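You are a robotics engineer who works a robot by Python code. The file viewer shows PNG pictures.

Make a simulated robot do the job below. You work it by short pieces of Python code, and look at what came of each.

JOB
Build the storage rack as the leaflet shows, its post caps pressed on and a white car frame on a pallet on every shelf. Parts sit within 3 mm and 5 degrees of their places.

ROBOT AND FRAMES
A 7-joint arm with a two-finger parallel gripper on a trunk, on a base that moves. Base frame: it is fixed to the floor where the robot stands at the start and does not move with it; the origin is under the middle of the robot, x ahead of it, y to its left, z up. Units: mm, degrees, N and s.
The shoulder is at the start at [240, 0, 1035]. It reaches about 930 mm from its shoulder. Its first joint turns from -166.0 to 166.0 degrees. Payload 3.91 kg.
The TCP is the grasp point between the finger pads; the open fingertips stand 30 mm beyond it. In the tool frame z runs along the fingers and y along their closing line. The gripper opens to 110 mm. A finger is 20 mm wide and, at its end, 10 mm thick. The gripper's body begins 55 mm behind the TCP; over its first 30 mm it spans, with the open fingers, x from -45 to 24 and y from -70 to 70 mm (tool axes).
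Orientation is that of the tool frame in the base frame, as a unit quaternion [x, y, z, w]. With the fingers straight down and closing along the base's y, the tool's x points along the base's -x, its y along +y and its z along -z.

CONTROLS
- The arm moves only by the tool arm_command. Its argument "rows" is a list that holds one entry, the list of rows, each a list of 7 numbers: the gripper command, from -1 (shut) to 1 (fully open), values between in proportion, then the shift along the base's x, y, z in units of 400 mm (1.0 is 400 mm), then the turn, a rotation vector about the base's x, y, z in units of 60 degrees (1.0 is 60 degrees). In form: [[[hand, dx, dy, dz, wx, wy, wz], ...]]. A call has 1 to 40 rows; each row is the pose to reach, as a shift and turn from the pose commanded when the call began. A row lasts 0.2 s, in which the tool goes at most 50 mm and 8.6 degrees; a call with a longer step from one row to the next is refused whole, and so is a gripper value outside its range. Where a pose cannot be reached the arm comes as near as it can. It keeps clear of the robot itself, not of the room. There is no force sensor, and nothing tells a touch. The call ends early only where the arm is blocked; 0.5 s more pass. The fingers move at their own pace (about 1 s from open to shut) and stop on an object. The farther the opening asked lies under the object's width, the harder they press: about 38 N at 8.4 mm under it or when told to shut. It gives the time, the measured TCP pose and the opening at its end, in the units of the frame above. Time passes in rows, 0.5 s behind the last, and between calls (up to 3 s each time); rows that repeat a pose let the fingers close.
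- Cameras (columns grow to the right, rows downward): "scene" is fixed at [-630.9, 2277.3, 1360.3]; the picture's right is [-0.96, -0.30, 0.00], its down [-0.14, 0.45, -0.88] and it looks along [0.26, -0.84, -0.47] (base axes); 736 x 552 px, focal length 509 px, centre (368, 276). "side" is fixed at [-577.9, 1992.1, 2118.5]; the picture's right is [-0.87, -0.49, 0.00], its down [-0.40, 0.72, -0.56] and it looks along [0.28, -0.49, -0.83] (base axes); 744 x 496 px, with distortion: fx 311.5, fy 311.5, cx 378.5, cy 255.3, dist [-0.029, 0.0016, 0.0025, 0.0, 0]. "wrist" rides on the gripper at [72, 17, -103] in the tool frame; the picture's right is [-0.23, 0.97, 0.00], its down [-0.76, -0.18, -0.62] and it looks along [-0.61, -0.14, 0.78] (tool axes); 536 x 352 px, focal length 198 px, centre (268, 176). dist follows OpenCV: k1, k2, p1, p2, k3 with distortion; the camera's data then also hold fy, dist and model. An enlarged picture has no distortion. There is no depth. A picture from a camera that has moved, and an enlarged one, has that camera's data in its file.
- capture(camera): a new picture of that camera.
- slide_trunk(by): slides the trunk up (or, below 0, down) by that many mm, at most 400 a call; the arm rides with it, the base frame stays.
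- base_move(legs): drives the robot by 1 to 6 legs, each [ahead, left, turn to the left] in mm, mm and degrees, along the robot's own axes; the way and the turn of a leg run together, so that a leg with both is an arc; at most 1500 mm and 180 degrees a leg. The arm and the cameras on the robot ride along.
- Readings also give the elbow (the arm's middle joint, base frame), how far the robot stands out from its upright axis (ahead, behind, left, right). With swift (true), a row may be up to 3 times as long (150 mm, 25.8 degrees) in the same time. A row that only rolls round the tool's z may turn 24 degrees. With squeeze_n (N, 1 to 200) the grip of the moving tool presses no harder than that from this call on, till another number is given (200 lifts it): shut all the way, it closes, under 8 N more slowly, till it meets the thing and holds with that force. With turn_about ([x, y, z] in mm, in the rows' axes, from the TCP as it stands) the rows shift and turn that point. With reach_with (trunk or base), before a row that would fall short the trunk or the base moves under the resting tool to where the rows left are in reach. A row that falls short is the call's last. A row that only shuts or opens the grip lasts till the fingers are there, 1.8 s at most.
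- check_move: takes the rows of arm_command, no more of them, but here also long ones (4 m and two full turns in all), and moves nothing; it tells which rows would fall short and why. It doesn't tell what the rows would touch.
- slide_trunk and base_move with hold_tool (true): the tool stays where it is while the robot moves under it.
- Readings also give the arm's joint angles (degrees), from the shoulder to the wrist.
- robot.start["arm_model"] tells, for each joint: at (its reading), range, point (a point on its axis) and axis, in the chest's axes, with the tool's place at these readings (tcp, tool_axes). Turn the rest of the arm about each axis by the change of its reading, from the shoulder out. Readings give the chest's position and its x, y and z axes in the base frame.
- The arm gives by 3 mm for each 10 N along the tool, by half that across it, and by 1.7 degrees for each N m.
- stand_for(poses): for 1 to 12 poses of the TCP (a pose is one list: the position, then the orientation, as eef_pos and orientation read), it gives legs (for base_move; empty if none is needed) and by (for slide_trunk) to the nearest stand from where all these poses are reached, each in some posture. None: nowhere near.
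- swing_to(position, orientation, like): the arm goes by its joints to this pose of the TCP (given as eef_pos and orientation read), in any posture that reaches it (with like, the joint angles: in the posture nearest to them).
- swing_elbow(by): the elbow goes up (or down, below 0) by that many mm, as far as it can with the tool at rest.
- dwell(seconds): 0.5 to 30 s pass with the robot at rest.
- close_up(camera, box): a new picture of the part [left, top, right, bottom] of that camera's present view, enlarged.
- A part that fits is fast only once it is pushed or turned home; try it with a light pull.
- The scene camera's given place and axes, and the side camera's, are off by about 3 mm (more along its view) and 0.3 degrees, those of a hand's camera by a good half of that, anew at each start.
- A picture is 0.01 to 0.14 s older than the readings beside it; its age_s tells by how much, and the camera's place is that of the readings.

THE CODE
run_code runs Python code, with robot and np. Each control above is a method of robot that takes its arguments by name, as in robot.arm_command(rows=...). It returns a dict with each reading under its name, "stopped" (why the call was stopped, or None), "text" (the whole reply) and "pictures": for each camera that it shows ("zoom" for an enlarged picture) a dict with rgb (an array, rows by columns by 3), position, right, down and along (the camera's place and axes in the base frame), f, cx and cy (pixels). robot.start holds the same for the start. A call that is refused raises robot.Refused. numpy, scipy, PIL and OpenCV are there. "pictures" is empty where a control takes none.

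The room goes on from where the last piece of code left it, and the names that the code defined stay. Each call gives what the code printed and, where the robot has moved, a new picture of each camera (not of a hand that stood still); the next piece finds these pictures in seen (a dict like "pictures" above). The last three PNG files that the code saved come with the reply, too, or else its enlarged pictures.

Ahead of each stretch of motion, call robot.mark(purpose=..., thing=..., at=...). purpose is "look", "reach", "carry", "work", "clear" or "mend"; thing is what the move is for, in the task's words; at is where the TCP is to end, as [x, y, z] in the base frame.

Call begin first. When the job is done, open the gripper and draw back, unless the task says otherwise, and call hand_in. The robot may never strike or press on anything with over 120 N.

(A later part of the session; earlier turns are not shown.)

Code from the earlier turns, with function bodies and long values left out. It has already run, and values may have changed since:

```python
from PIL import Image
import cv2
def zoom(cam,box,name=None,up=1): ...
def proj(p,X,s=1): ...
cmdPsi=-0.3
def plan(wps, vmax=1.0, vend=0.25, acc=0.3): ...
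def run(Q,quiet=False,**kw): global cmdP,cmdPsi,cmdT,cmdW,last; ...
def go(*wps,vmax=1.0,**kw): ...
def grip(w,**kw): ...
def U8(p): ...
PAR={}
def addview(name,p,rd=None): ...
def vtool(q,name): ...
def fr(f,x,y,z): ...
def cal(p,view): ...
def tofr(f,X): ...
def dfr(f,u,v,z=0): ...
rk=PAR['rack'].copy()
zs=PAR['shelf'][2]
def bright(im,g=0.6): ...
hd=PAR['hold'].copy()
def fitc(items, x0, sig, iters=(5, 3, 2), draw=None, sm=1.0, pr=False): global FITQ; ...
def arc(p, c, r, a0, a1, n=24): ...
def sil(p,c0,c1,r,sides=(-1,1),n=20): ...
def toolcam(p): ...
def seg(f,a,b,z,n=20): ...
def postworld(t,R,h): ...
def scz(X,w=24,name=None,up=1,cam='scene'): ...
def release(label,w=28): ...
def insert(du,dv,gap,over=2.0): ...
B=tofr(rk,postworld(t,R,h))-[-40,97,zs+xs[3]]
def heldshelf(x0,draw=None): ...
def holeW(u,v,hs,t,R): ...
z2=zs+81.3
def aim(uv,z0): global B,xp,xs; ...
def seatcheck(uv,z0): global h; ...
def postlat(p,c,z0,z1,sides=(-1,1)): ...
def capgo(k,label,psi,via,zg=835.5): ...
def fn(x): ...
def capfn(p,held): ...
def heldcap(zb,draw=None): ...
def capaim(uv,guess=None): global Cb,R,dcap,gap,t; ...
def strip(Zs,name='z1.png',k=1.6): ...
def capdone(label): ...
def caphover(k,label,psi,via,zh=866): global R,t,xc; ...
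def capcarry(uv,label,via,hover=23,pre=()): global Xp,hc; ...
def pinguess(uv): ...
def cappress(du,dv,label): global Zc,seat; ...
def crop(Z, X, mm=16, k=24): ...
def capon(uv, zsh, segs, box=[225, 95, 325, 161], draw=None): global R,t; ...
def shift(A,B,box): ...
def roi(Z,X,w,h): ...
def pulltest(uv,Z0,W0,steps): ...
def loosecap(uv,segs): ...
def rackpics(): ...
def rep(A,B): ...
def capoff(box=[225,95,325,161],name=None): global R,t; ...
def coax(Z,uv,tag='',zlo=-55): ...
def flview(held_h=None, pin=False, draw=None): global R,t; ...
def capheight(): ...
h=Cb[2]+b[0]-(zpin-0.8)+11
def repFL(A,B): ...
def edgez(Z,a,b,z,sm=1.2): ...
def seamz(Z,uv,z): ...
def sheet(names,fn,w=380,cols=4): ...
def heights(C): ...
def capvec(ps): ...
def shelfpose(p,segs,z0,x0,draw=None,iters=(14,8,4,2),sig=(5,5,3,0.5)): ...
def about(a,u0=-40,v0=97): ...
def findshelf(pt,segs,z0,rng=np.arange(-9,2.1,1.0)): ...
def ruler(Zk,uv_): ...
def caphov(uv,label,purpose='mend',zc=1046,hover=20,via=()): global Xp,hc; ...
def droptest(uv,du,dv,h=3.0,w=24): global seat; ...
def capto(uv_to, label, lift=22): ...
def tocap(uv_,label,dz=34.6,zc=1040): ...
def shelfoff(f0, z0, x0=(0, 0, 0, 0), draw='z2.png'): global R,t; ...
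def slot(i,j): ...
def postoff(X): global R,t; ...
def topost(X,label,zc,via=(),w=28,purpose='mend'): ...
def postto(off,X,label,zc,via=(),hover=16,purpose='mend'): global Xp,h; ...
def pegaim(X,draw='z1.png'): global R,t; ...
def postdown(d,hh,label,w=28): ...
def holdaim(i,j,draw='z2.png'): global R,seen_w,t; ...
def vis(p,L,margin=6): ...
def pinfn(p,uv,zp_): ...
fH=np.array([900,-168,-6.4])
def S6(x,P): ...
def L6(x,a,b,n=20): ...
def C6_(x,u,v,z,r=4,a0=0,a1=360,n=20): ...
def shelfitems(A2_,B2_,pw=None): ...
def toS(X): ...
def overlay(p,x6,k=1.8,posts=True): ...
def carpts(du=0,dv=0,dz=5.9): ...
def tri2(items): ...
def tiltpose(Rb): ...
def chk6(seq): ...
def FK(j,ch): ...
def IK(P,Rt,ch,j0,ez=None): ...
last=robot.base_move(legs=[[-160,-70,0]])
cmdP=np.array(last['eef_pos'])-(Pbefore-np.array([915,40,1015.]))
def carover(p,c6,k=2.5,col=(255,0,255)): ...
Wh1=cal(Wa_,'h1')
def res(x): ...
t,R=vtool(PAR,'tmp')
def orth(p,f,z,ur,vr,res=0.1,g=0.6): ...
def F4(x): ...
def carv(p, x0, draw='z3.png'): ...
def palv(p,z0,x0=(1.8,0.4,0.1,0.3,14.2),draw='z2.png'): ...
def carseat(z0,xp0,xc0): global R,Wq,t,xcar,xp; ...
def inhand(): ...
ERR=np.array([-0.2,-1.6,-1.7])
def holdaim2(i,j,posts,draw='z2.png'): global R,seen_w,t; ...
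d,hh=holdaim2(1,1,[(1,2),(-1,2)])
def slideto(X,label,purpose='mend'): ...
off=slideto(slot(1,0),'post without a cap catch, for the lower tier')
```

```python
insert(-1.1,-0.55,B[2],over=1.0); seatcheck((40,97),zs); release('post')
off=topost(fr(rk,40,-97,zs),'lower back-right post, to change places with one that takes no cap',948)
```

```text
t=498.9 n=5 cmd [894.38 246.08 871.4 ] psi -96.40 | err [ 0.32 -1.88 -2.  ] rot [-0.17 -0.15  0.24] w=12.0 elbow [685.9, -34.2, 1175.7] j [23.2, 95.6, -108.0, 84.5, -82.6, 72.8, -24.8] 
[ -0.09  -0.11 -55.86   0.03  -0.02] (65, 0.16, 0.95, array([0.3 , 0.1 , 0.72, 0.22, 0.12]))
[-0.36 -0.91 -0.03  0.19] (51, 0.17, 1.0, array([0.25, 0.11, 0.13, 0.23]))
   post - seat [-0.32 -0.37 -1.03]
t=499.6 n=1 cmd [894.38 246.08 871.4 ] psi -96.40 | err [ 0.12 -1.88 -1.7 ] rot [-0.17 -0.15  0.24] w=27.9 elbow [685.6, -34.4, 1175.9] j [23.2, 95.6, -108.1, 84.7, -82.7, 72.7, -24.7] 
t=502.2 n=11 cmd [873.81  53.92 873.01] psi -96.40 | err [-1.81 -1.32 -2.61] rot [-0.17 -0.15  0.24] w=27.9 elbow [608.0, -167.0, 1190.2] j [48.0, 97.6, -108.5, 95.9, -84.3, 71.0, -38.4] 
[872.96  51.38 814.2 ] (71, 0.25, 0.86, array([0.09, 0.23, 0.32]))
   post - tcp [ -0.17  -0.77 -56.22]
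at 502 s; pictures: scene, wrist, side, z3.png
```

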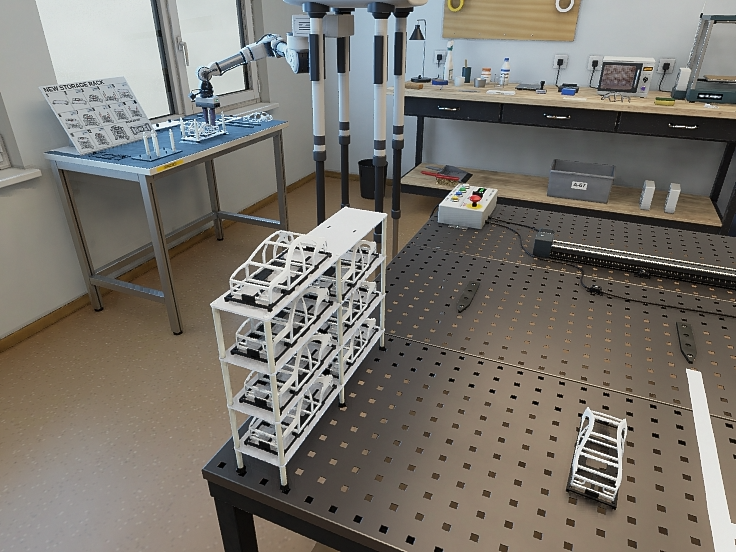

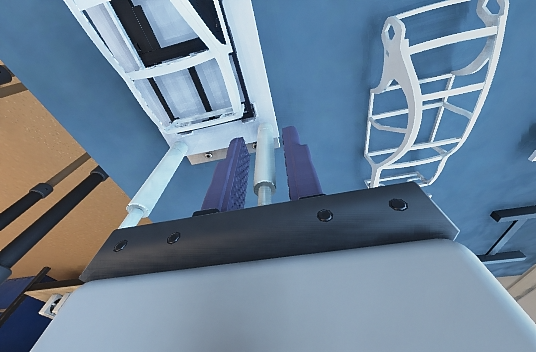

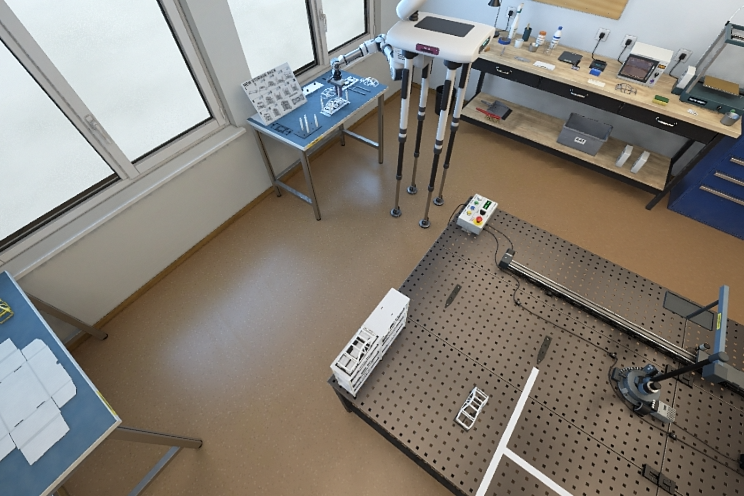

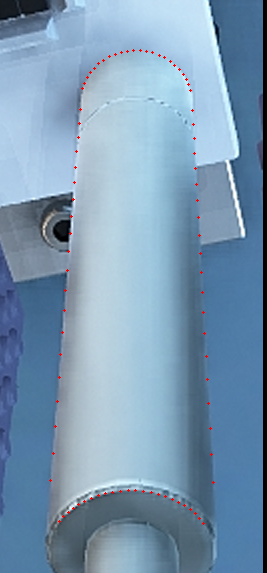

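```python
postto(off,slot(-1,1),'post with the cap catch, set aside in the holder',974)
d,hh=holdaim2(-1,1,[(1,2),(-1,2)]); print(hh)
```

```text
t=503.1 n=2 cmd [873.67  53.31 873.01] psi -96.40 | err [-0.77 -2.11 -2.01] rot [-0.17 -0.15  0.24] w=12.3 elbow [605.2, -167.7, 1188.1] j [48.0, 97.6, -108.5, 95.8, -84.3, 71.0, -38.5] 
[ -0.62  -0.02 -55.92   0.08  -0.1 ] (61, 0.25, 0.89, array([0.34, 0.11, 0.85, 0.25, 0.1 ]))
t=507.3 n=19 cmd [821.63 478.88 888.82] psi -96.40 | err [-0.73 -0.58 -2.92] rot [-0.17 -0.15  0.24] w=12.2 elbow [698.6, 148.5, 1173.7] j [-5.9, 94.9, -106.8, 71.6, -80.1, 75.9, -8.6] 
[ -0.76  -0.16 -55.59  -0.01   0.07] (69, 0.18, 0.97, array([0.33, 0.11, 0.8 , 0.24, 0.11]))
[-0.01 -0.58] (100, 0.82, 0.6, array([0.09, 0.11]))
   peg - post [-0.5 -0.2]
Traceback (most recent call last):
  File "code222", line 2, in <module>
    d,hh=holdaim2(-1,1,[(1,2),(-1,2)]); print(hh)
         ~~~~~~~~^^^^^^^^^^^^^^^^^^^^^
  File "code219", line 10, in holdaim2
    d=fr(np.r_[hd[:2]+x[:2],hd[2]],27.32*i,45.09*(j-1.5),0)[:2]-B[:2]; print('   peg - post',d); assert FITQ[2]>0.6 and FITQ[3].max()<0.4 and np.abs(d).max()<3.5
                                                                                                        ^^^^^^^^^^^^^^^^^^^^^^^^^^^^^^^^^^^^^^^^^^^^^^^^^^^^^^^^^
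AssertionError
at 507 s; pictures: scene, wrist, side, z2.png
```

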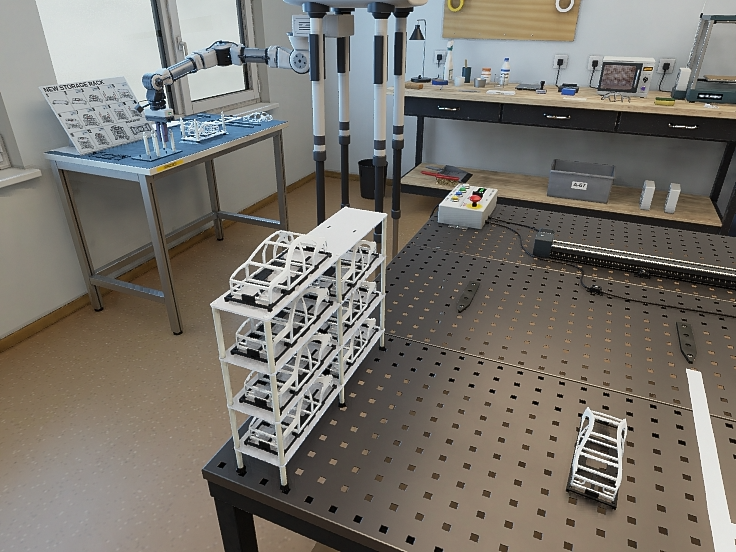

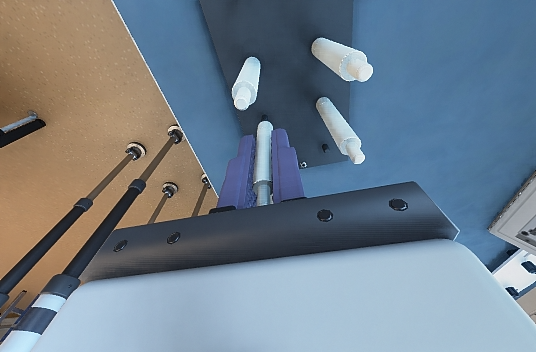

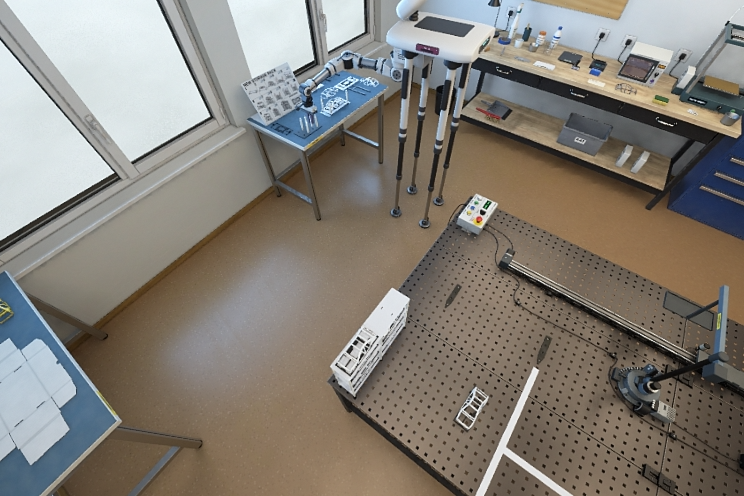

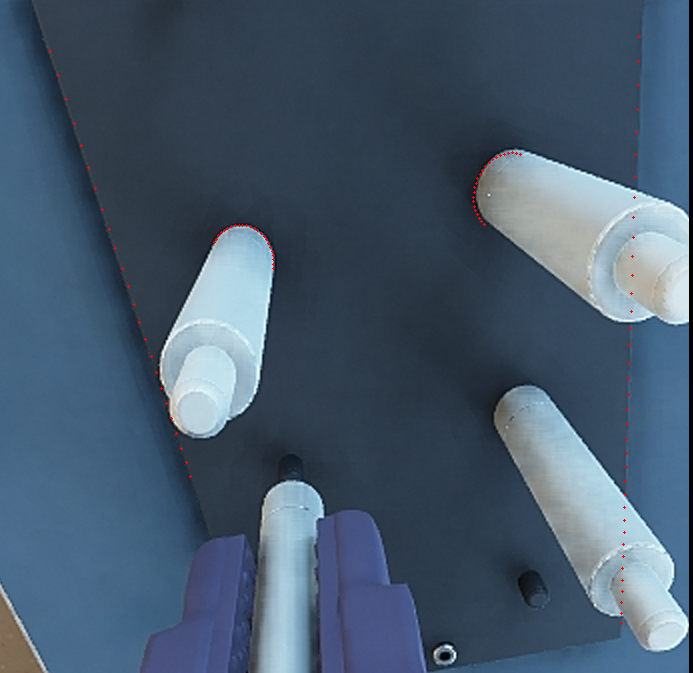

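```python
Bw=postworld(t,R,h); postdown(np.array([-0.3,-0.3]),Bw[2]-805,'post')
off=slideto(slot(-1,0),'post without a cap catch, for the lower tier')
postto(off,fr(rk,40,-97,zs),'post, onto the base at the back right',974)
aim((40,-97),zs)
```

```text
t=508.6 n=5 cmd [821.33 478.58 862.64] psi -96.40 | err [ 1.17 -1.68 -1.64] rot [-0.17 -0.15  0.24] w=12.2 elbow [698.5, 151.1, 1162.4] j [-6.3, 92.8, -108.1, 70.8, -81.4, 74.1, -8.7] 
   foot above seat 0.41
t=509.3 n=1 cmd [821.33 478.58 862.64] psi -96.40 | err [-0.53 -2.88 -3.24] rot [-0.17 -0.15  0.24] w=28.1 elbow [697.1, 152.6, 1159.8] j [-6.3, 92.7, -108.1, 70.8, -81.4, 74.0, -8.7] 
t=510.4 n=4 cmd [816.61 434.7  862.7 ] psi -96.40 | err [-1.51 -2.1  -3.3 ] rot [-0.17 -0.15  0.24] w=28.1 elbow [701.8, 105.7, 1169.1] j [0.8, 94.3, -108.7, 80.0, -82.5, 72.5, -6.8] 
[815.44 432.21 804.41] (84, 0.19, 0.98, array([0.06, 0.14, 0.2 ]))
   post - tcp [ -0.05  -0.81 -54.98]
t=511.3 n=2 cmd [816.57 434.05 862.7 ] psi -96.40 | err [-0.37 -0.65 -1.7 ] rot [-0.17 -0.15  0.24] w=11.6 elbow [707.3, 104.4, 1171.3] j [0.9, 94.4, -108.7, 80.1, -82.3, 72.6, -6.9] 
[ -0.49  -0.03 -55.05  -0.25   0.08] (65, 0.19, 0.97, array([0.33, 0.11, 0.82, 0.25, 0.13]))
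t=515.2 n=18 cmd [873.78  53.44 898.26] psi -96.40 | err [ 0.02 -1.44 -2.76] rot [-0.17 -0.15  0.24] w=11.5 elbow [602.3, -168.7, 1203.1] j [48.5, 99.2, -106.7, 96.3, -82.6, 72.6, -38.8] 
[ -0.51  -0.13 -55.02  -0.24   0.12] (67, 0.22, 0.97, array([0.34, 0.12, 0.84, 0.26, 0.12]))
[ 0.68  0.69 -0.04  0.78] (53, 0.2, 0.98, array([0.27, 0.19, 0.2 , 0.29]))
[0.31 0.04] (36, 0.3, 0.97, array([0.02, 0.04]))
post [ 1.08 -0.05 24.41] vs pin [ 0.77 -0.09] vs edges [ 0.41 -0.75]
at 515 s; pictures: scene, wrist, side, z2.png, z3.png
```

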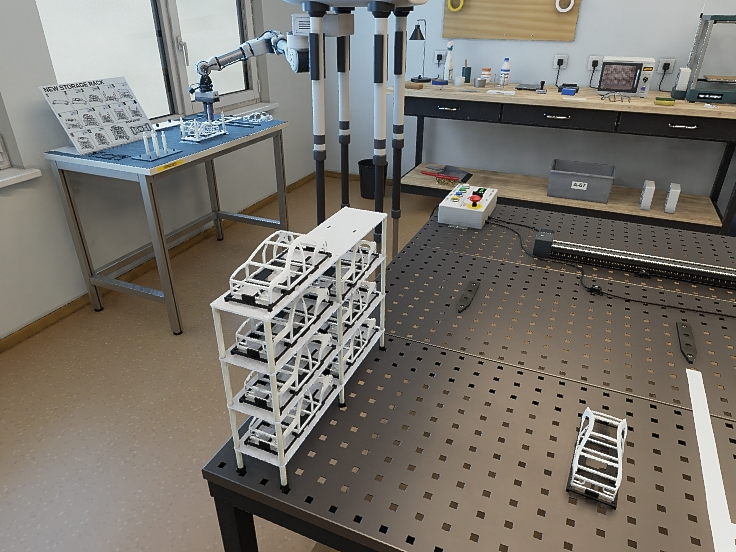

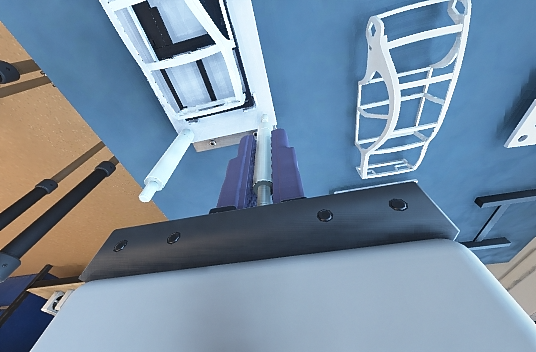

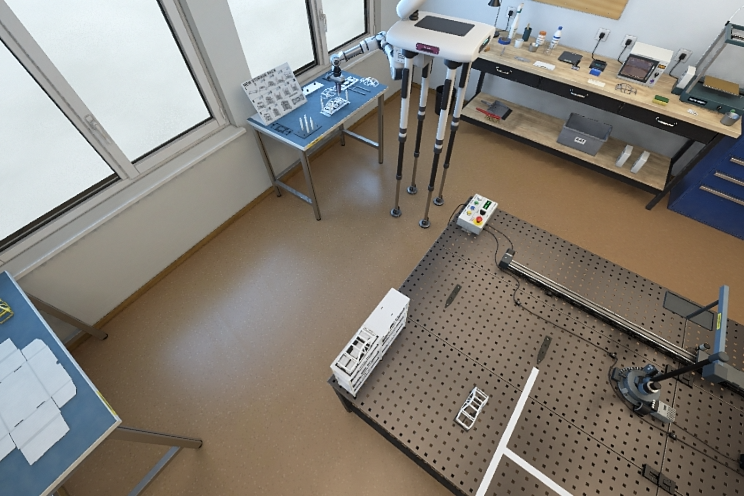

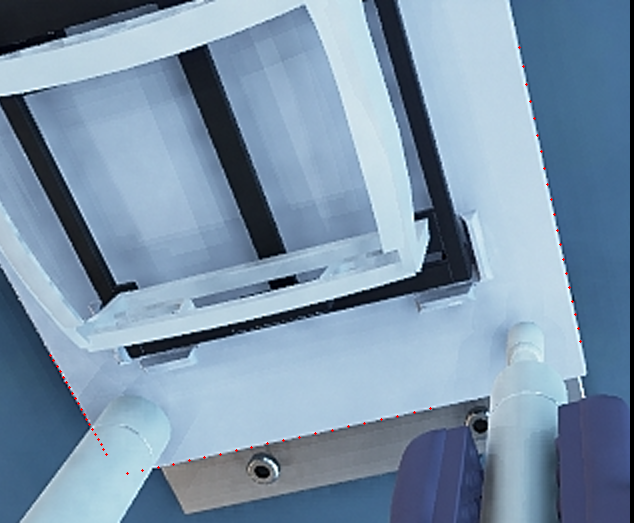

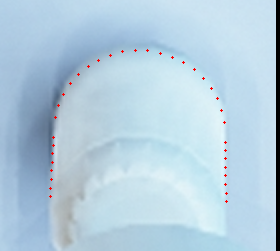

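```python
insert(-0.65,0.3,B[2],over=1.0); seatcheck((40,-97),zs); release('post')
x=fitc([(Wh1,lambda x:[seg(x[:3],(50,-30),(50,25),x[3]),seg(x[:3],(-50,-30),(-50,25),x[3]),seg(x[:3],(-45,-107.1),(20,-107.1),x[3]),seg(x[:3],(50,-100),(50,-70),x[3])])],[961.3,-186.8,-6.4,814],[3,3,2,2],iters=(10,6,3,2),pr=True)
fS=x[:3]; zS=x[3]; print(tofr(fH,np.r_[fS[:2],zS]))
Pg=fr(fS,0,26,zS+20)
robot.mark(purpose='mend',thing='middle shelf',at=list(map(float,Pg)))
go(dict(P=cmdP+[0,0,78],v=0.8,r=12),dict(P=np.r_[Pg[:2]-ERR[:2],925],w=110,psi=fS[2]-90.2,r=30),dict(P=Pg-ERR+[0,0,24],v=0.5,r=2),dict(P=Pg-ERR+[0,0,19],v=0.12))
fS,zS,oS=shelfoff(fS,zS)
Wq=zoom('wrist',[60,0,460,230]); Wq=cal(Wq,'tmp'); im=cv2.resize(U8(Wq),None,fx=2.4,fy=2.4,interpolation=cv2.INTER_CUBIC)
for sg in(-1,1):
    for uu in(55,65):
        for u,v in proj(Wq,seg(fS,(uu*sg,oS[1]-10),(uu*sg,oS[1]+10),zS-4,8),2.4): cv2.circle(im,(int(u),int(v)),2,(0,255,0),-1)
Image.fromarray(im).save('z1.png')
```

```text
t=516.5 n=5 cmd [873.17  53.81 871.85] psi -96.40 | err [-0.67 -0.71 -1.35] rot [-0.34 -0.31  0.24] w=11.5 elbow [607.4, -164.5, 1190.7] j [47.9, 97.3, -108.7, 95.8, -84.7, 70.8, -38.3] 
[ -0.3   -0.11 -55.65  -0.02   0.05] (63, 0.28, 0.94, array([0.42, 0.14, 1.04, 0.31, 0.13]))
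[-0.27  0.68 -0.    0.39] (52, 0.17, 0.96, array([0.24, 0.18, 0.18, 0.23]))
   post - seat [-0.52 -0.64 -0.71]
t=517.3 n=1 cmd [873.17  53.81 871.85] psi -96.40 | err [-0.67 -1.61 -2.75] rot [-0.34 -0.31  0.24] w=27.8 elbow [607.4, -164.5, 1190.7] j [47.9, 97.2, -108.8, 95.8, -84.8, 70.7, -38.2] 
[ 961.51 -186.82   -6.6   813.69] (60, 0.18, 1.0, array([0.35, 2.98, 0.09, 0.15]))
[ 63.22 -11.85 813.69]
t=520.0 n=11 cmd [ 964.69 -159.4   854.39] psi -96.80 | err [ 1.01 -0.3  -2.09] rot [-0.4   0.1   0.15] w=109.6 elbow [612.2, -163.4, 1141.4] j [46.8, 89.4, -107.5, 54.3, -80.5, 75.5, -77.2] 
[ 1.09 -0.51 -0.05  0.47] (60, 0.15, 1.0, array([0.21, 0.07, 0.15, 0.19]))
tcp on shelf [ 0.18 27.49] height 38.699856380027036 yaw 0.14713798519954935
at 520 s; pictures: scene, wrist, side, z2.png, z1.png
```

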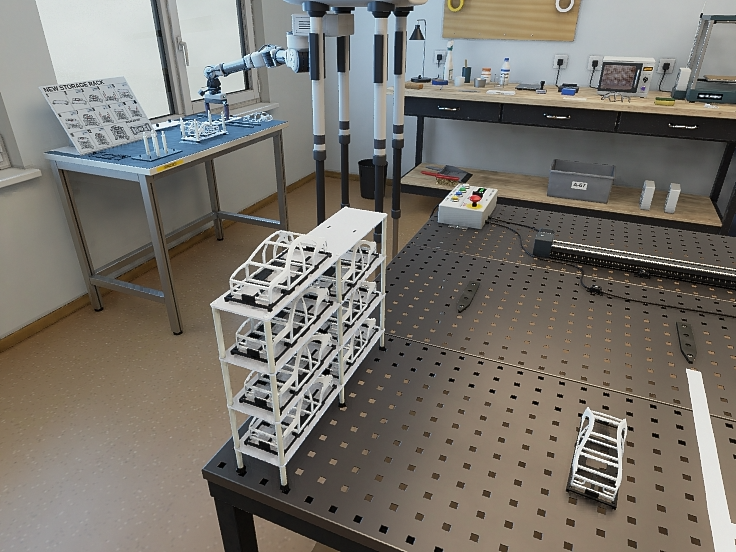

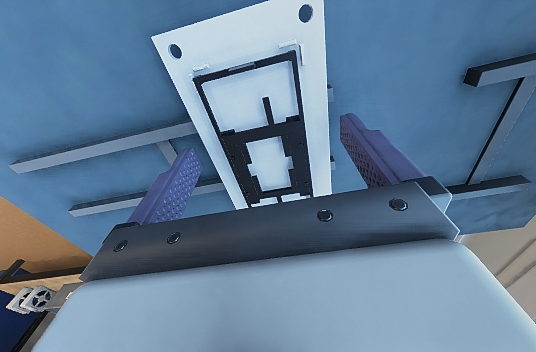

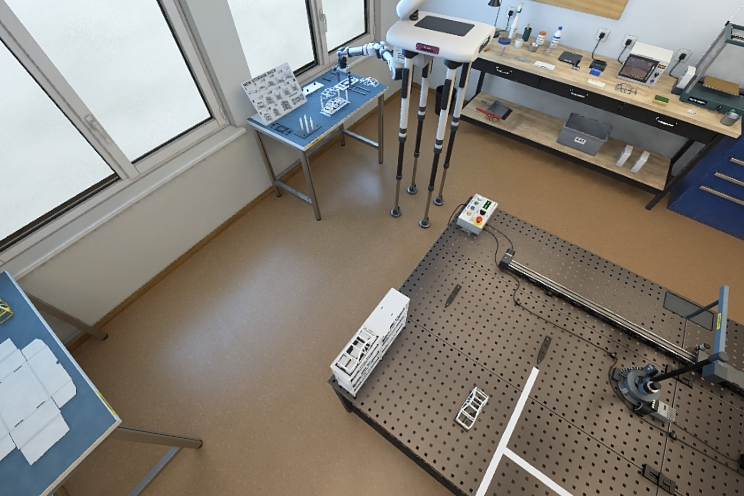

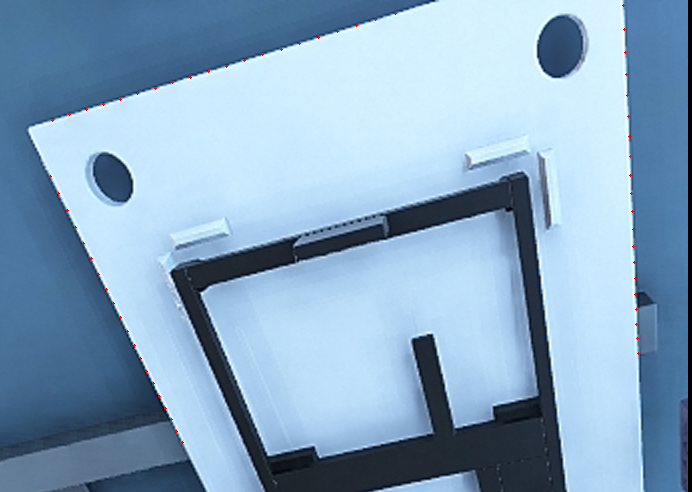

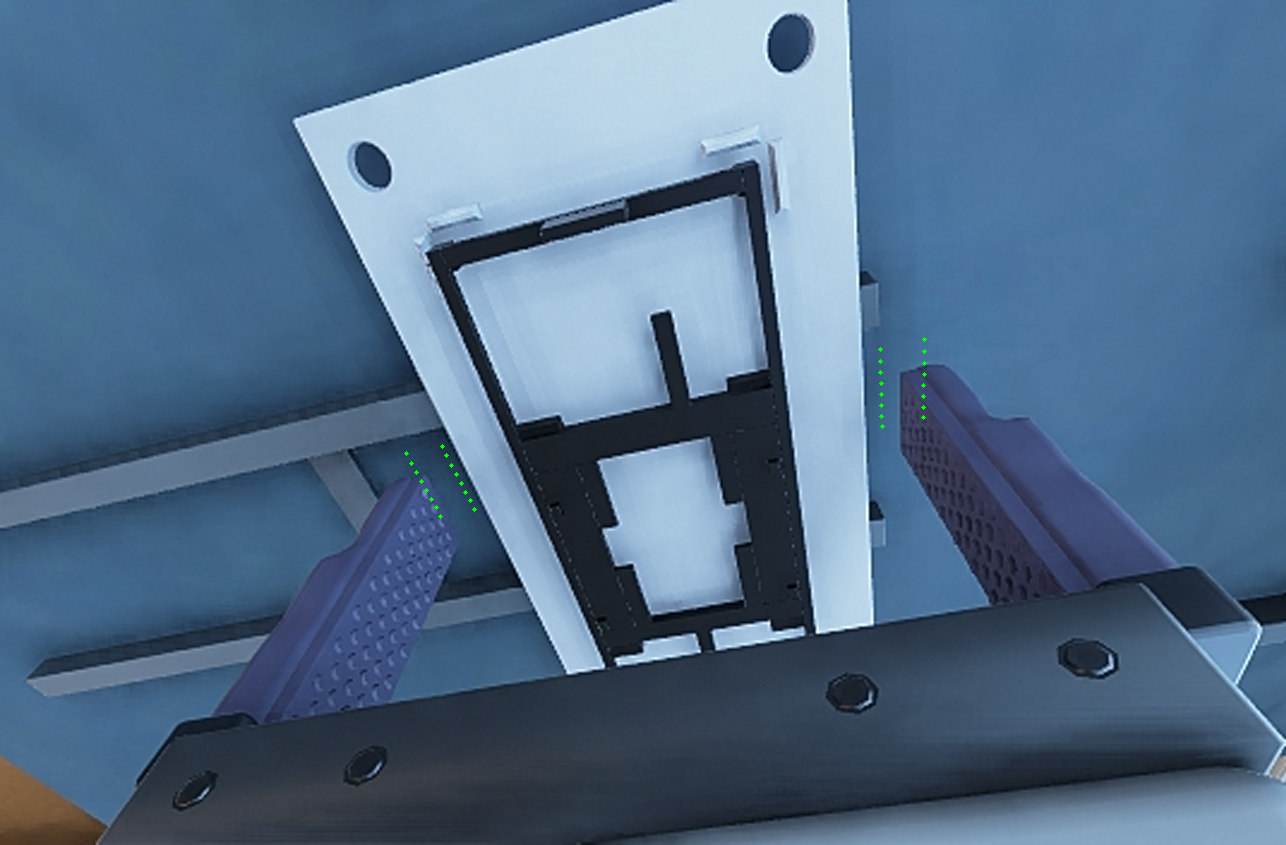

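```python
P0=cmdP+dfr(fS,-oS[0],28.3-oS[1],-(38.7-19.7))
go(dict(P=P0+[0,0,6],psi=cmdPsi+0.1,v=0.25,r=1),dict(P=P0,v=0.1))
grip(0,squeeze_n=38); assert 97<last['gripper_width']<101
fS,zS,oS=shelfoff(fS,zS); hgt=t[2]-zS
Pseat=fr(rk,oS[0],oS[1],z2+hgt)
robot.mark(purpose='mend',thing='middle shelf, back onto the lower posts',at=list(map(float,Pseat)))
hov=Pseat-np.array([-0.2,-1.6,-2.0])+[0,0,21]; dpsi=rk[2]-fS[2]
Q=plan([dict(P=cmdP+[0,0,10],v=0.15,r=3),dict(P=cmdP+[-4,4,110],v=0.5,r=30),dict(P=np.r_[cmdP[0]-45,cmdP[1]+70,962],v=0.5,r=30),dict(P=np.r_[hov[:2],962],psi=cmdPsi+dpsi,v=0.6,r=12),dict(P=hov+[0,0,4],v=0.25,r=1),dict(P=hov,v=0.06)],acc=0.12); print(len(Q))
run(Q); assert last['gripper_width']>97
hsM=heldshelf([oS[1],0,-hgt,90,0,0.05,3.95],draw='z3.png')
Wq=zoom('wrist',[130,0,410,184]); addview('tmp',Wq,last); t,R=vtool(PAR,'tmp')
for uv in[(40,97),(-40,97),(40,-97),(-40,-97)]: print(uv,tofr(rk,holeW(*uv,hsM,t,R))-[uv[0],uv[1],z2])
Cm3=dict(l=scz(fr(rk,0,107,900),26),r=scz(fr(rk,-10,-97,900),26)); Image.fromarray(bright(np.hstack([U8(Cm3['l']),U8(Cm3['r'])]),0.8)).save('z1.png')
```

```text
t=521.1 n=3 cmd [ 964.61 -158.57  835.39] psi -96.70 | err [ 0.59 -1.73 -2.59] rot [-0.4   0.1   0.05] w=109.6 elbow [613.8, -157.7, 1129.9] j [46.2, 87.7, -108.1, 53.0, -81.1, 74.3, -77.7] 
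t=522.3 n=1 cmd [ 964.61 -158.57  835.39] psi -96.70 | err [ 0.59 -1.63 -2.59] rot [-0.4   0.1   0.05] w=99.3 elbow [613.8, -157.7, 1129.9] j [46.2, 87.7, -108.2, 53.1, -81.1, 74.2, -77.6] 
[-0.42 -0.38 -0.01 -1.68] (59, 0.17, 1.0, array([0.18, 0.06, 0.13, 0.15]))
tcp on shelf [ 0.02 27.8 ] height 19.932799171003563 yaw 0.03641863923003541
23
t=527.3 n=23 cmd [847.99 182.4  939.54] psi -96.44 | err [ 0.11 -1.   -2.04] rot [0.   0.   0.28] w=99.3 elbow [647.6, -103.2, 1231.4] j [36.9, 102.7, -103.0, 100.4, -79.4, 75.2, -23.4] 
[ 27.53  -0.01 -20.34  89.95   0.62   0.08   4.  ] (92, 0.28, 0.97, array([0.03, 0.07, 0.41, 0.04, 0.26, 0.12, 0.02]))
(40, 97) [ 0.63  0.8  21.97]
(-40, 97) [ 0.63  0.5  22.08]
(40, -97) [ 1.37  0.81 19.85]
(-40, -97) [ 1.37  0.51 19.96]
at 527 s; pictures: scene, wrist, side, z2.png, z3.png, z1.png
```

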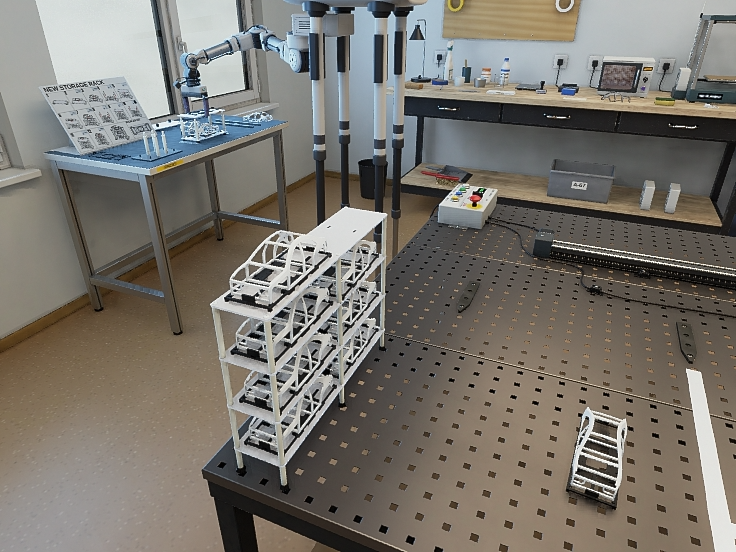

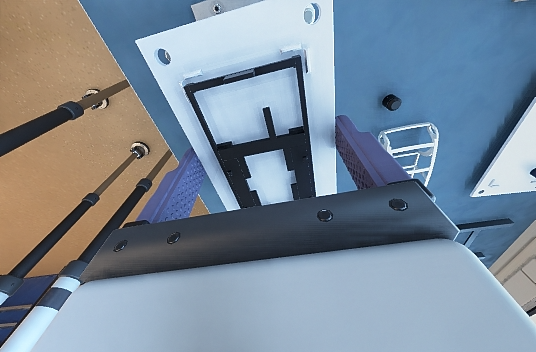

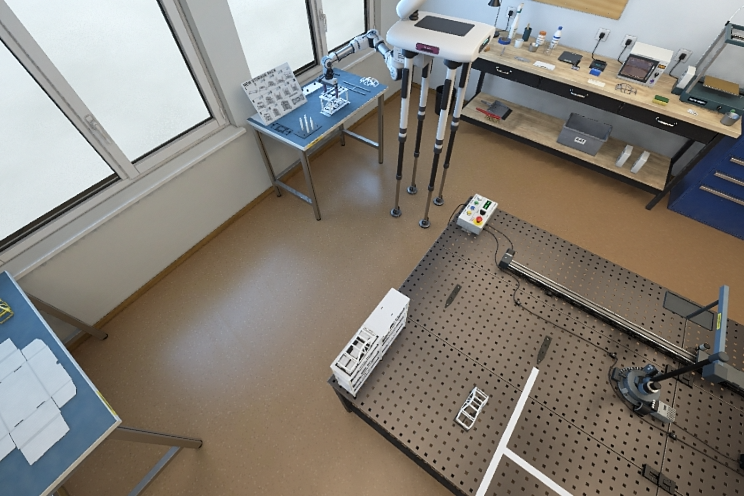

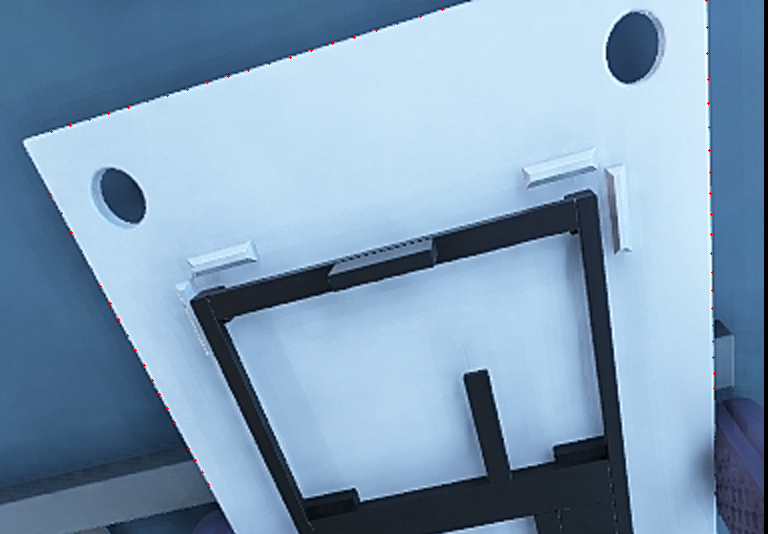

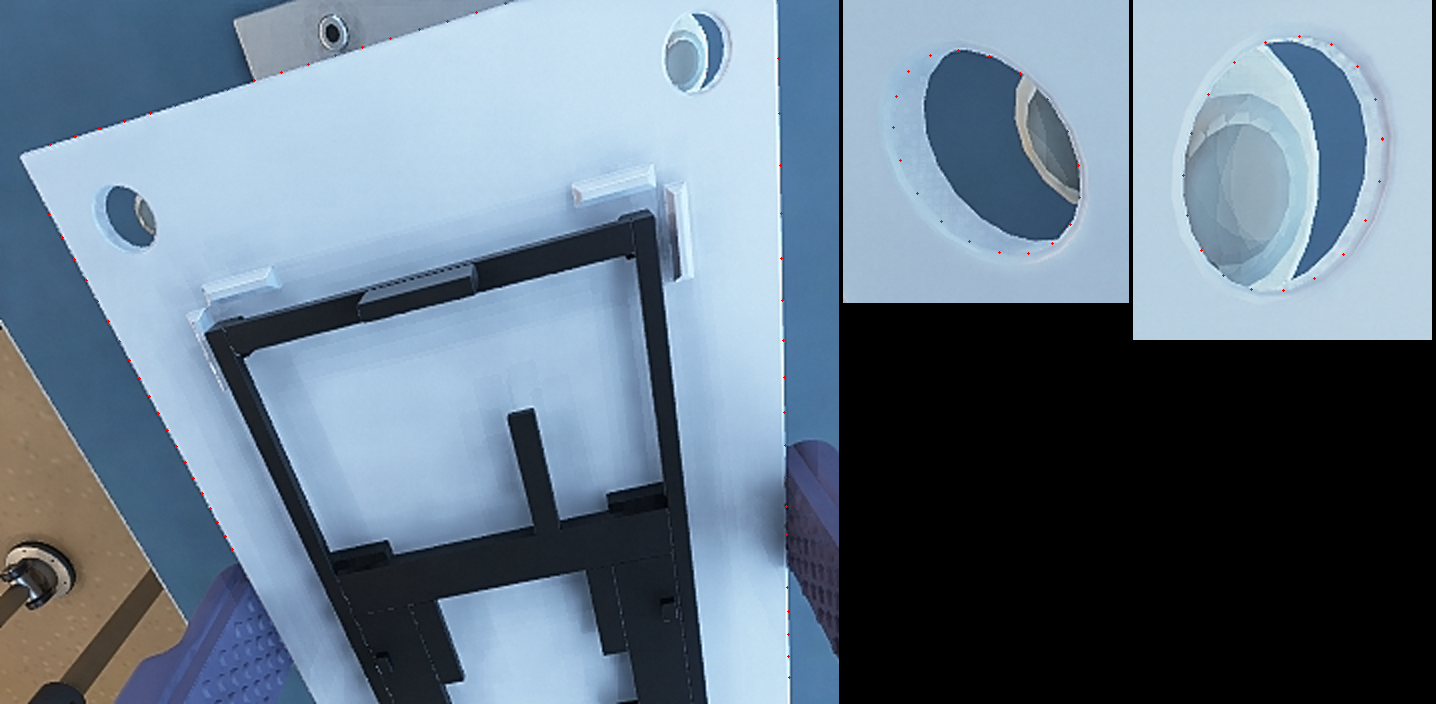

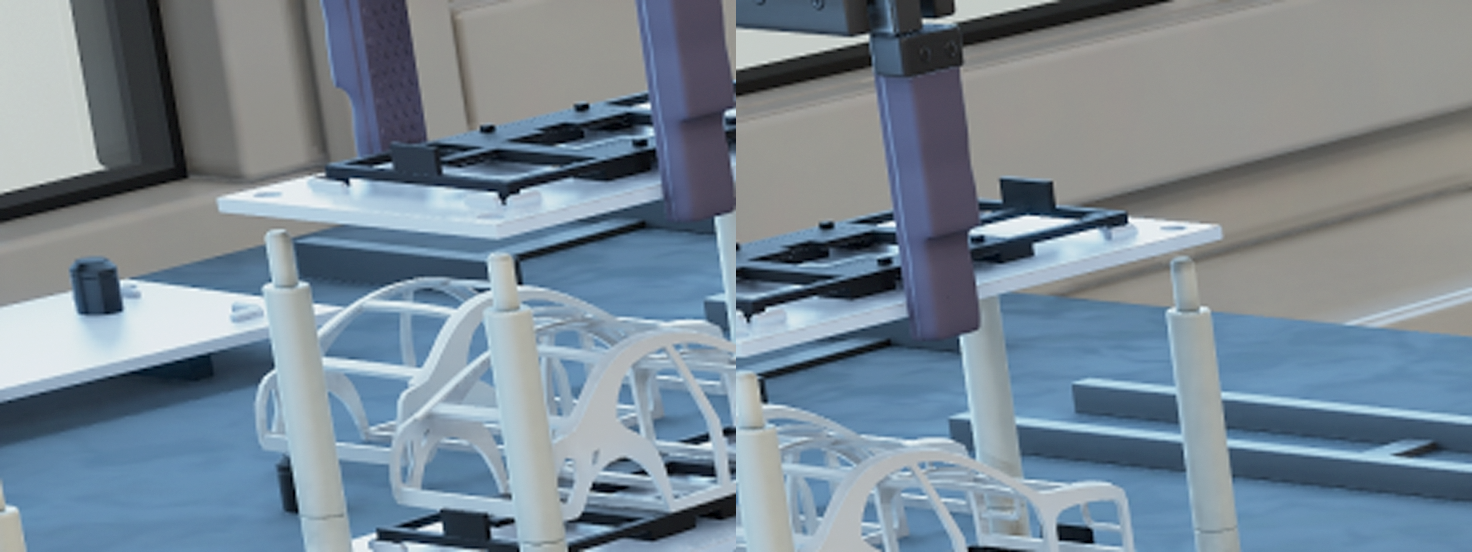

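```python
def pinsthrough(z0,hs):
    global t,R
    Wq=zoom('wrist',[285,0,335,33]); addview('tmp',Wq,last); t,R=vtool(PAR,'tmp'); pq=cal(Wq,'tmp'); zp_=z0+10.7
    H={uv:tofr(rk,holeW(*uv,hs,t,R)) for uv in[(40,97),(-40,97),(40,-97),(-40,-97)]}
    best=None
    for g in([0,0],[-0.8,0],[0,-0.8],[0.8,0],[0,0.8]):
        x=fitc([(pq,lambda x:[arc(pq,fr(rk,40+x[0],97+x[1],zp_),2.35,-180,180,40),arc(pq,fr(rk,40+x[0],97+x[1],zp_-1.6),3.45,-180,180,40)])],g,[3,3],iters=(6,4,2),sm=1.5); sc=FITQ[2]*FITQ[0]
        if best is None or sc>best[0]: best=(sc,x)
    x=fitc([(pq,lambda x:[arc(pq,fr(rk,40+x[0],97+x[1],zp_),2.35,-180,180,40),arc(pq,fr(rk,40+x[0],97+x[1],zp_-1.6),3.45,-180,180,40)])],best[1],[3,3],iters=(3,2),sm=1.5,draw='z2.png',pr=True)
    print('BL pin - hole',np.array([40,97])+x-H[(40,97)][:2])
    for uv in H:
        Xq=fr(rk,*uv,zp_); Z=scz(Xq,18); d=Xq-Z['position']; n=np.array([d[1],-d[0],0]); n/=np.linalg.norm(n)
        a=fitc([(Z,lambda x:sil(Z,Xq+n*x[0]+[0,0,-40],Xq+n*x[0]+[0,0,-22],6.5,n=12))],[0],[4],iters=(9,5,3),sm=1.2); q1=FITQ[:3]
        b=fitc([(Z,lambda x:sil(Z,Xq+n*x[0]+[0,0,-11],Xq+n*x[0]+[0,0,-3],3.5,n=10))],a,[4],iters=(7,5,3),sm=1.2)
        print(uv,'post',a,q1,'pin',b,FITQ[:3],'hole',round(float((fr(rk,*H[uv])-Xq)@n),2),H[uv]-[*uv,z0])
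pinsthrough(z2,hsM)
```

```text
[0.46 0.05] (51, 0.64, 0.73, array([0.02, 0.02]))
BL pin - hole [-0.17 -0.75]
(40, 97) post [-0.06] (20, 0.34, 0.8) pin [0.12] (20, 0.82, 0.7) hole -1.01 [ 0.63  0.8  21.97]
(-40, 97) post [-0.34] (22, 0.43, 0.77) pin [-0.32] (20, 0.48, 0.85) hole -0.8 [ 0.63  0.5  22.08]
(40, -97) post [0.18] (20, 0.37, 1.0) pin [2.58] (5, 1.54, 0.4) hole -1.57 [ 1.37  0.81 19.85]
(-40, -97) post [0.01] (24, 0.36, 0.92) pin [-0.06] (20, 0.7, 0.8) hole -1.38 [ 1.37  0.51 19.96]
at 527 s; pictures: z2.png
```

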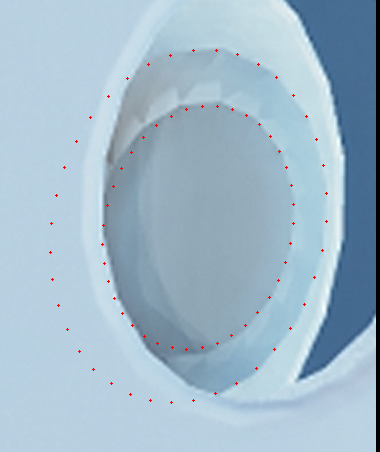

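```python
P1=cmdP+dfr(rk,-0.5,-0.6,0)
go(dict(P=P1+[0,0,-2.5],psi=cmdPsi-0.22,v=0.06,r=1),dict(P=P1+[0,0,-12],v=0.06))
Cm4=dict(l=scz(fr(rk,0,107,900),26),r=scz(fr(rk,-10,-97,900),26)); Image.fromarray(bright(np.hstack([U8(Cm4['l']),U8(Cm4['r'])]),0.8)).save('z1.png')
fM,zM,oM=shelfoff(rk,z2+9)
```

```text
t=528.6 n=5 cmd [847.43 181.86 927.54] psi -96.66 | err [ 0.77 -1.46 -2.24] rot [0.01 0.16 0.5 ] w=99.3 elbow [647.0, -104.9, 1218.8] j [36.6, 101.8, -104.1, 100.4, -80.5, 74.3, -23.1] 
[ 0.71  0.04  0.09 -0.35] (59, 0.19, 1.0, array([0.19, 0.07, 0.14, 0.16]))
tcp on shelf [ 0.14 27.61] height 19.483602764753975 yaw 0.35033464633873734
at 529 s; pictures: scene, wrist, side, z1.png, z2.png
```

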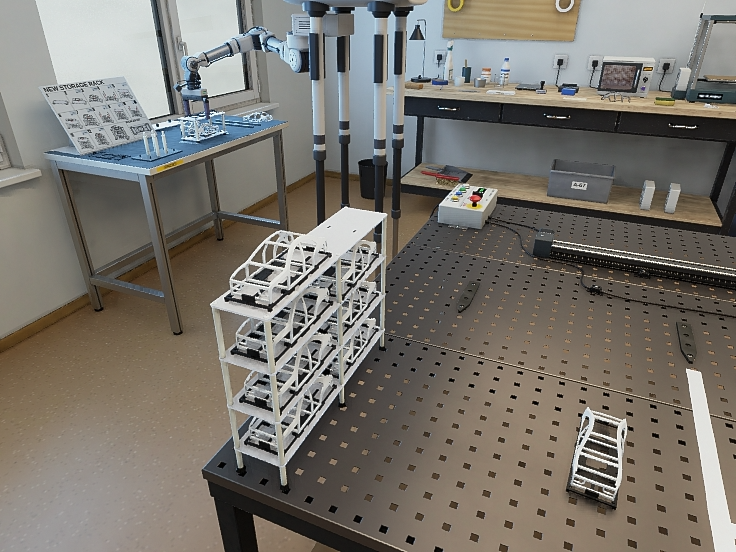

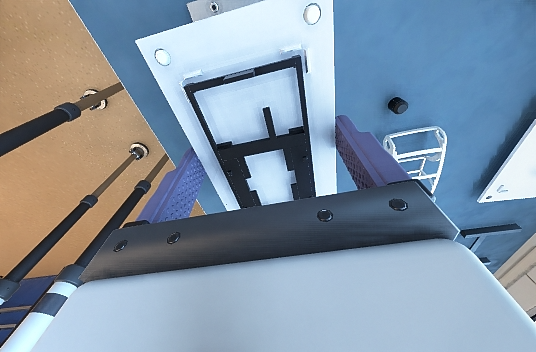

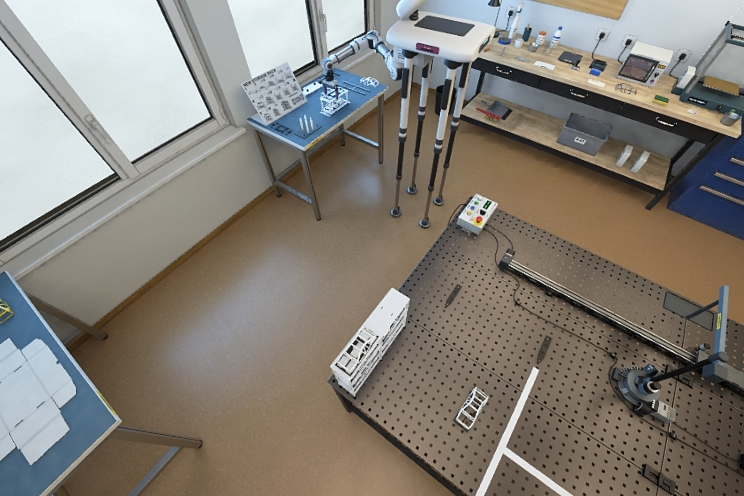

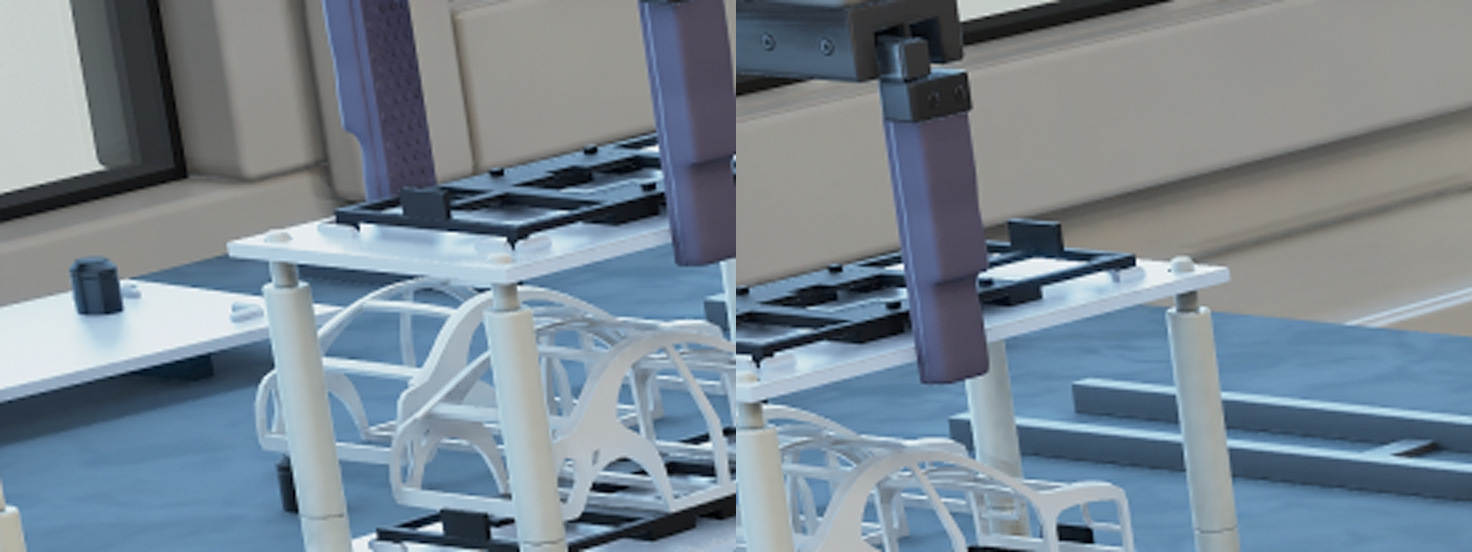

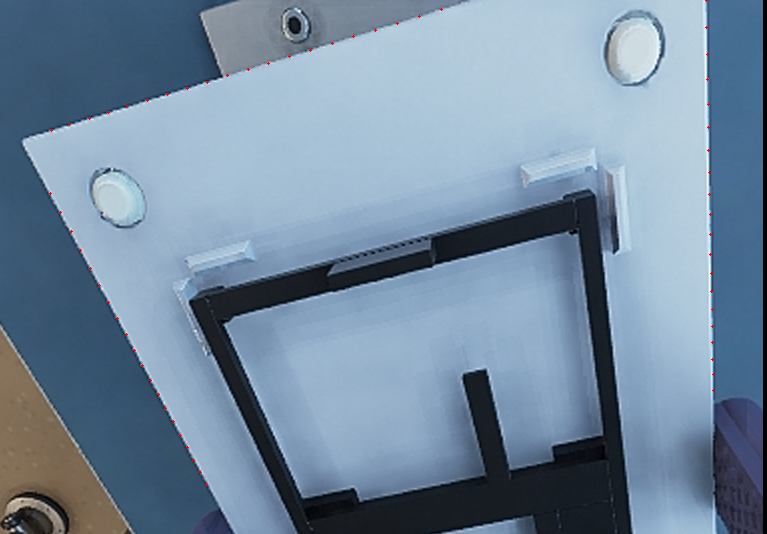

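```python
go(dict(P=cmdP+dfr(rk,-0.2,0,-9.3),v=0.07))
robot.mark(purpose='clear',thing='middle shelf',at=[float(cmdP[0]),float(cmdP[1]),float(cmdP[2]+12)]); grip(110)
fM,zM,oM=shelfoff(rk,z2)
Wq=cal(zoom('wrist',[165,30,345,210]),'tmp')
def palbare(p,z0,x0,draw='z3.png',sig=(3,3,2,1,0.01,0.01),vmin=-30):
    # bare pallet: du, dv, yaw, dz, slope across, slope along
    def fn(x):
        f=F4(x); L=lambda a,b,dz=0,n=16: np.array([fr(f,u,v,z0+5.8+x[3]+dz+x[4]*u+x[5]*v) for u,v in np.linspace(a,b,n)])
        return [L((-32.9,70),(-32.9,vmin),0,30),L((32.9,70),(32.9,vmin),0,30),L((12,79.3),(27,79.3)),L((-26,79.3),(-12,79.3)),L((-14.3,14),(-14.3,28),-2.8,8),L((14.3,14),(14.3,28),0,8),L((-14.3,-6),(-14.3,-20),-2.8,8),L((14.3,-6),(14.3,-20),0,8),L((-10,30.6),(10,30.6),0,10)]
    return fitc([(p,fn)],x0,sig,iters=(10,6,3,2),draw=draw,pr=True)
xq=palbare(Wq,zM,[-2.5,-4.5,0,1,0,0]); print(tofr(rk,np.r_[fM[:2],0]))
Cm4=dict(l=scz(fr(rk,0,107,900),26),r=scz(fr(rk,-10,-97,900),26)); Image.fromarray(bright(np.hstack([U8(Cm4['l']),U8(Cm4['r'])]),0.8)).save('z1.png')
```

```text
t=529.6 n=3 cmd [847.23 181.88 918.24] psi -96.66 | err [-0.73 -0.28 -1.84] rot [-0.41 -0.06  0.5 ] w=99.3 elbow [648.8, -103.0, 1217.5] j [36.3, 101.4, -104.9, 100.5, -81.3, 73.8, -22.7] 
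t=530.2 n=1 cmd [847.23 181.88 918.24] psi -96.66 | err [-0.53 -1.48 -2.34] rot [-0.49  0.03  0.5 ] w=110.1 elbow [650.2, -104.3, 1217.2] j [36.3, 101.3, -105.0, 100.4, -81.4, 73.8, -22.7] 
[-0.23 -0.06  0.11  0.66] (58, 0.16, 1.0, array([0.19, 0.07, 0.14, 0.15]))
tcp on shelf [-0.33 27.55] height 18.811171699283115 yaw 0.3655198847280303
[-1.35 -4.38  0.07  1.01  0.02 -0.  ] (95, 0.19, 0.96, array([0.09, 0.17, 0.12, 0.36, 0.01, 0.01]))
[-0.23 -0.06  0.  ]
at 530 s; pictures: scene, wrist, side, z2.png, z3.png, z1.png
```

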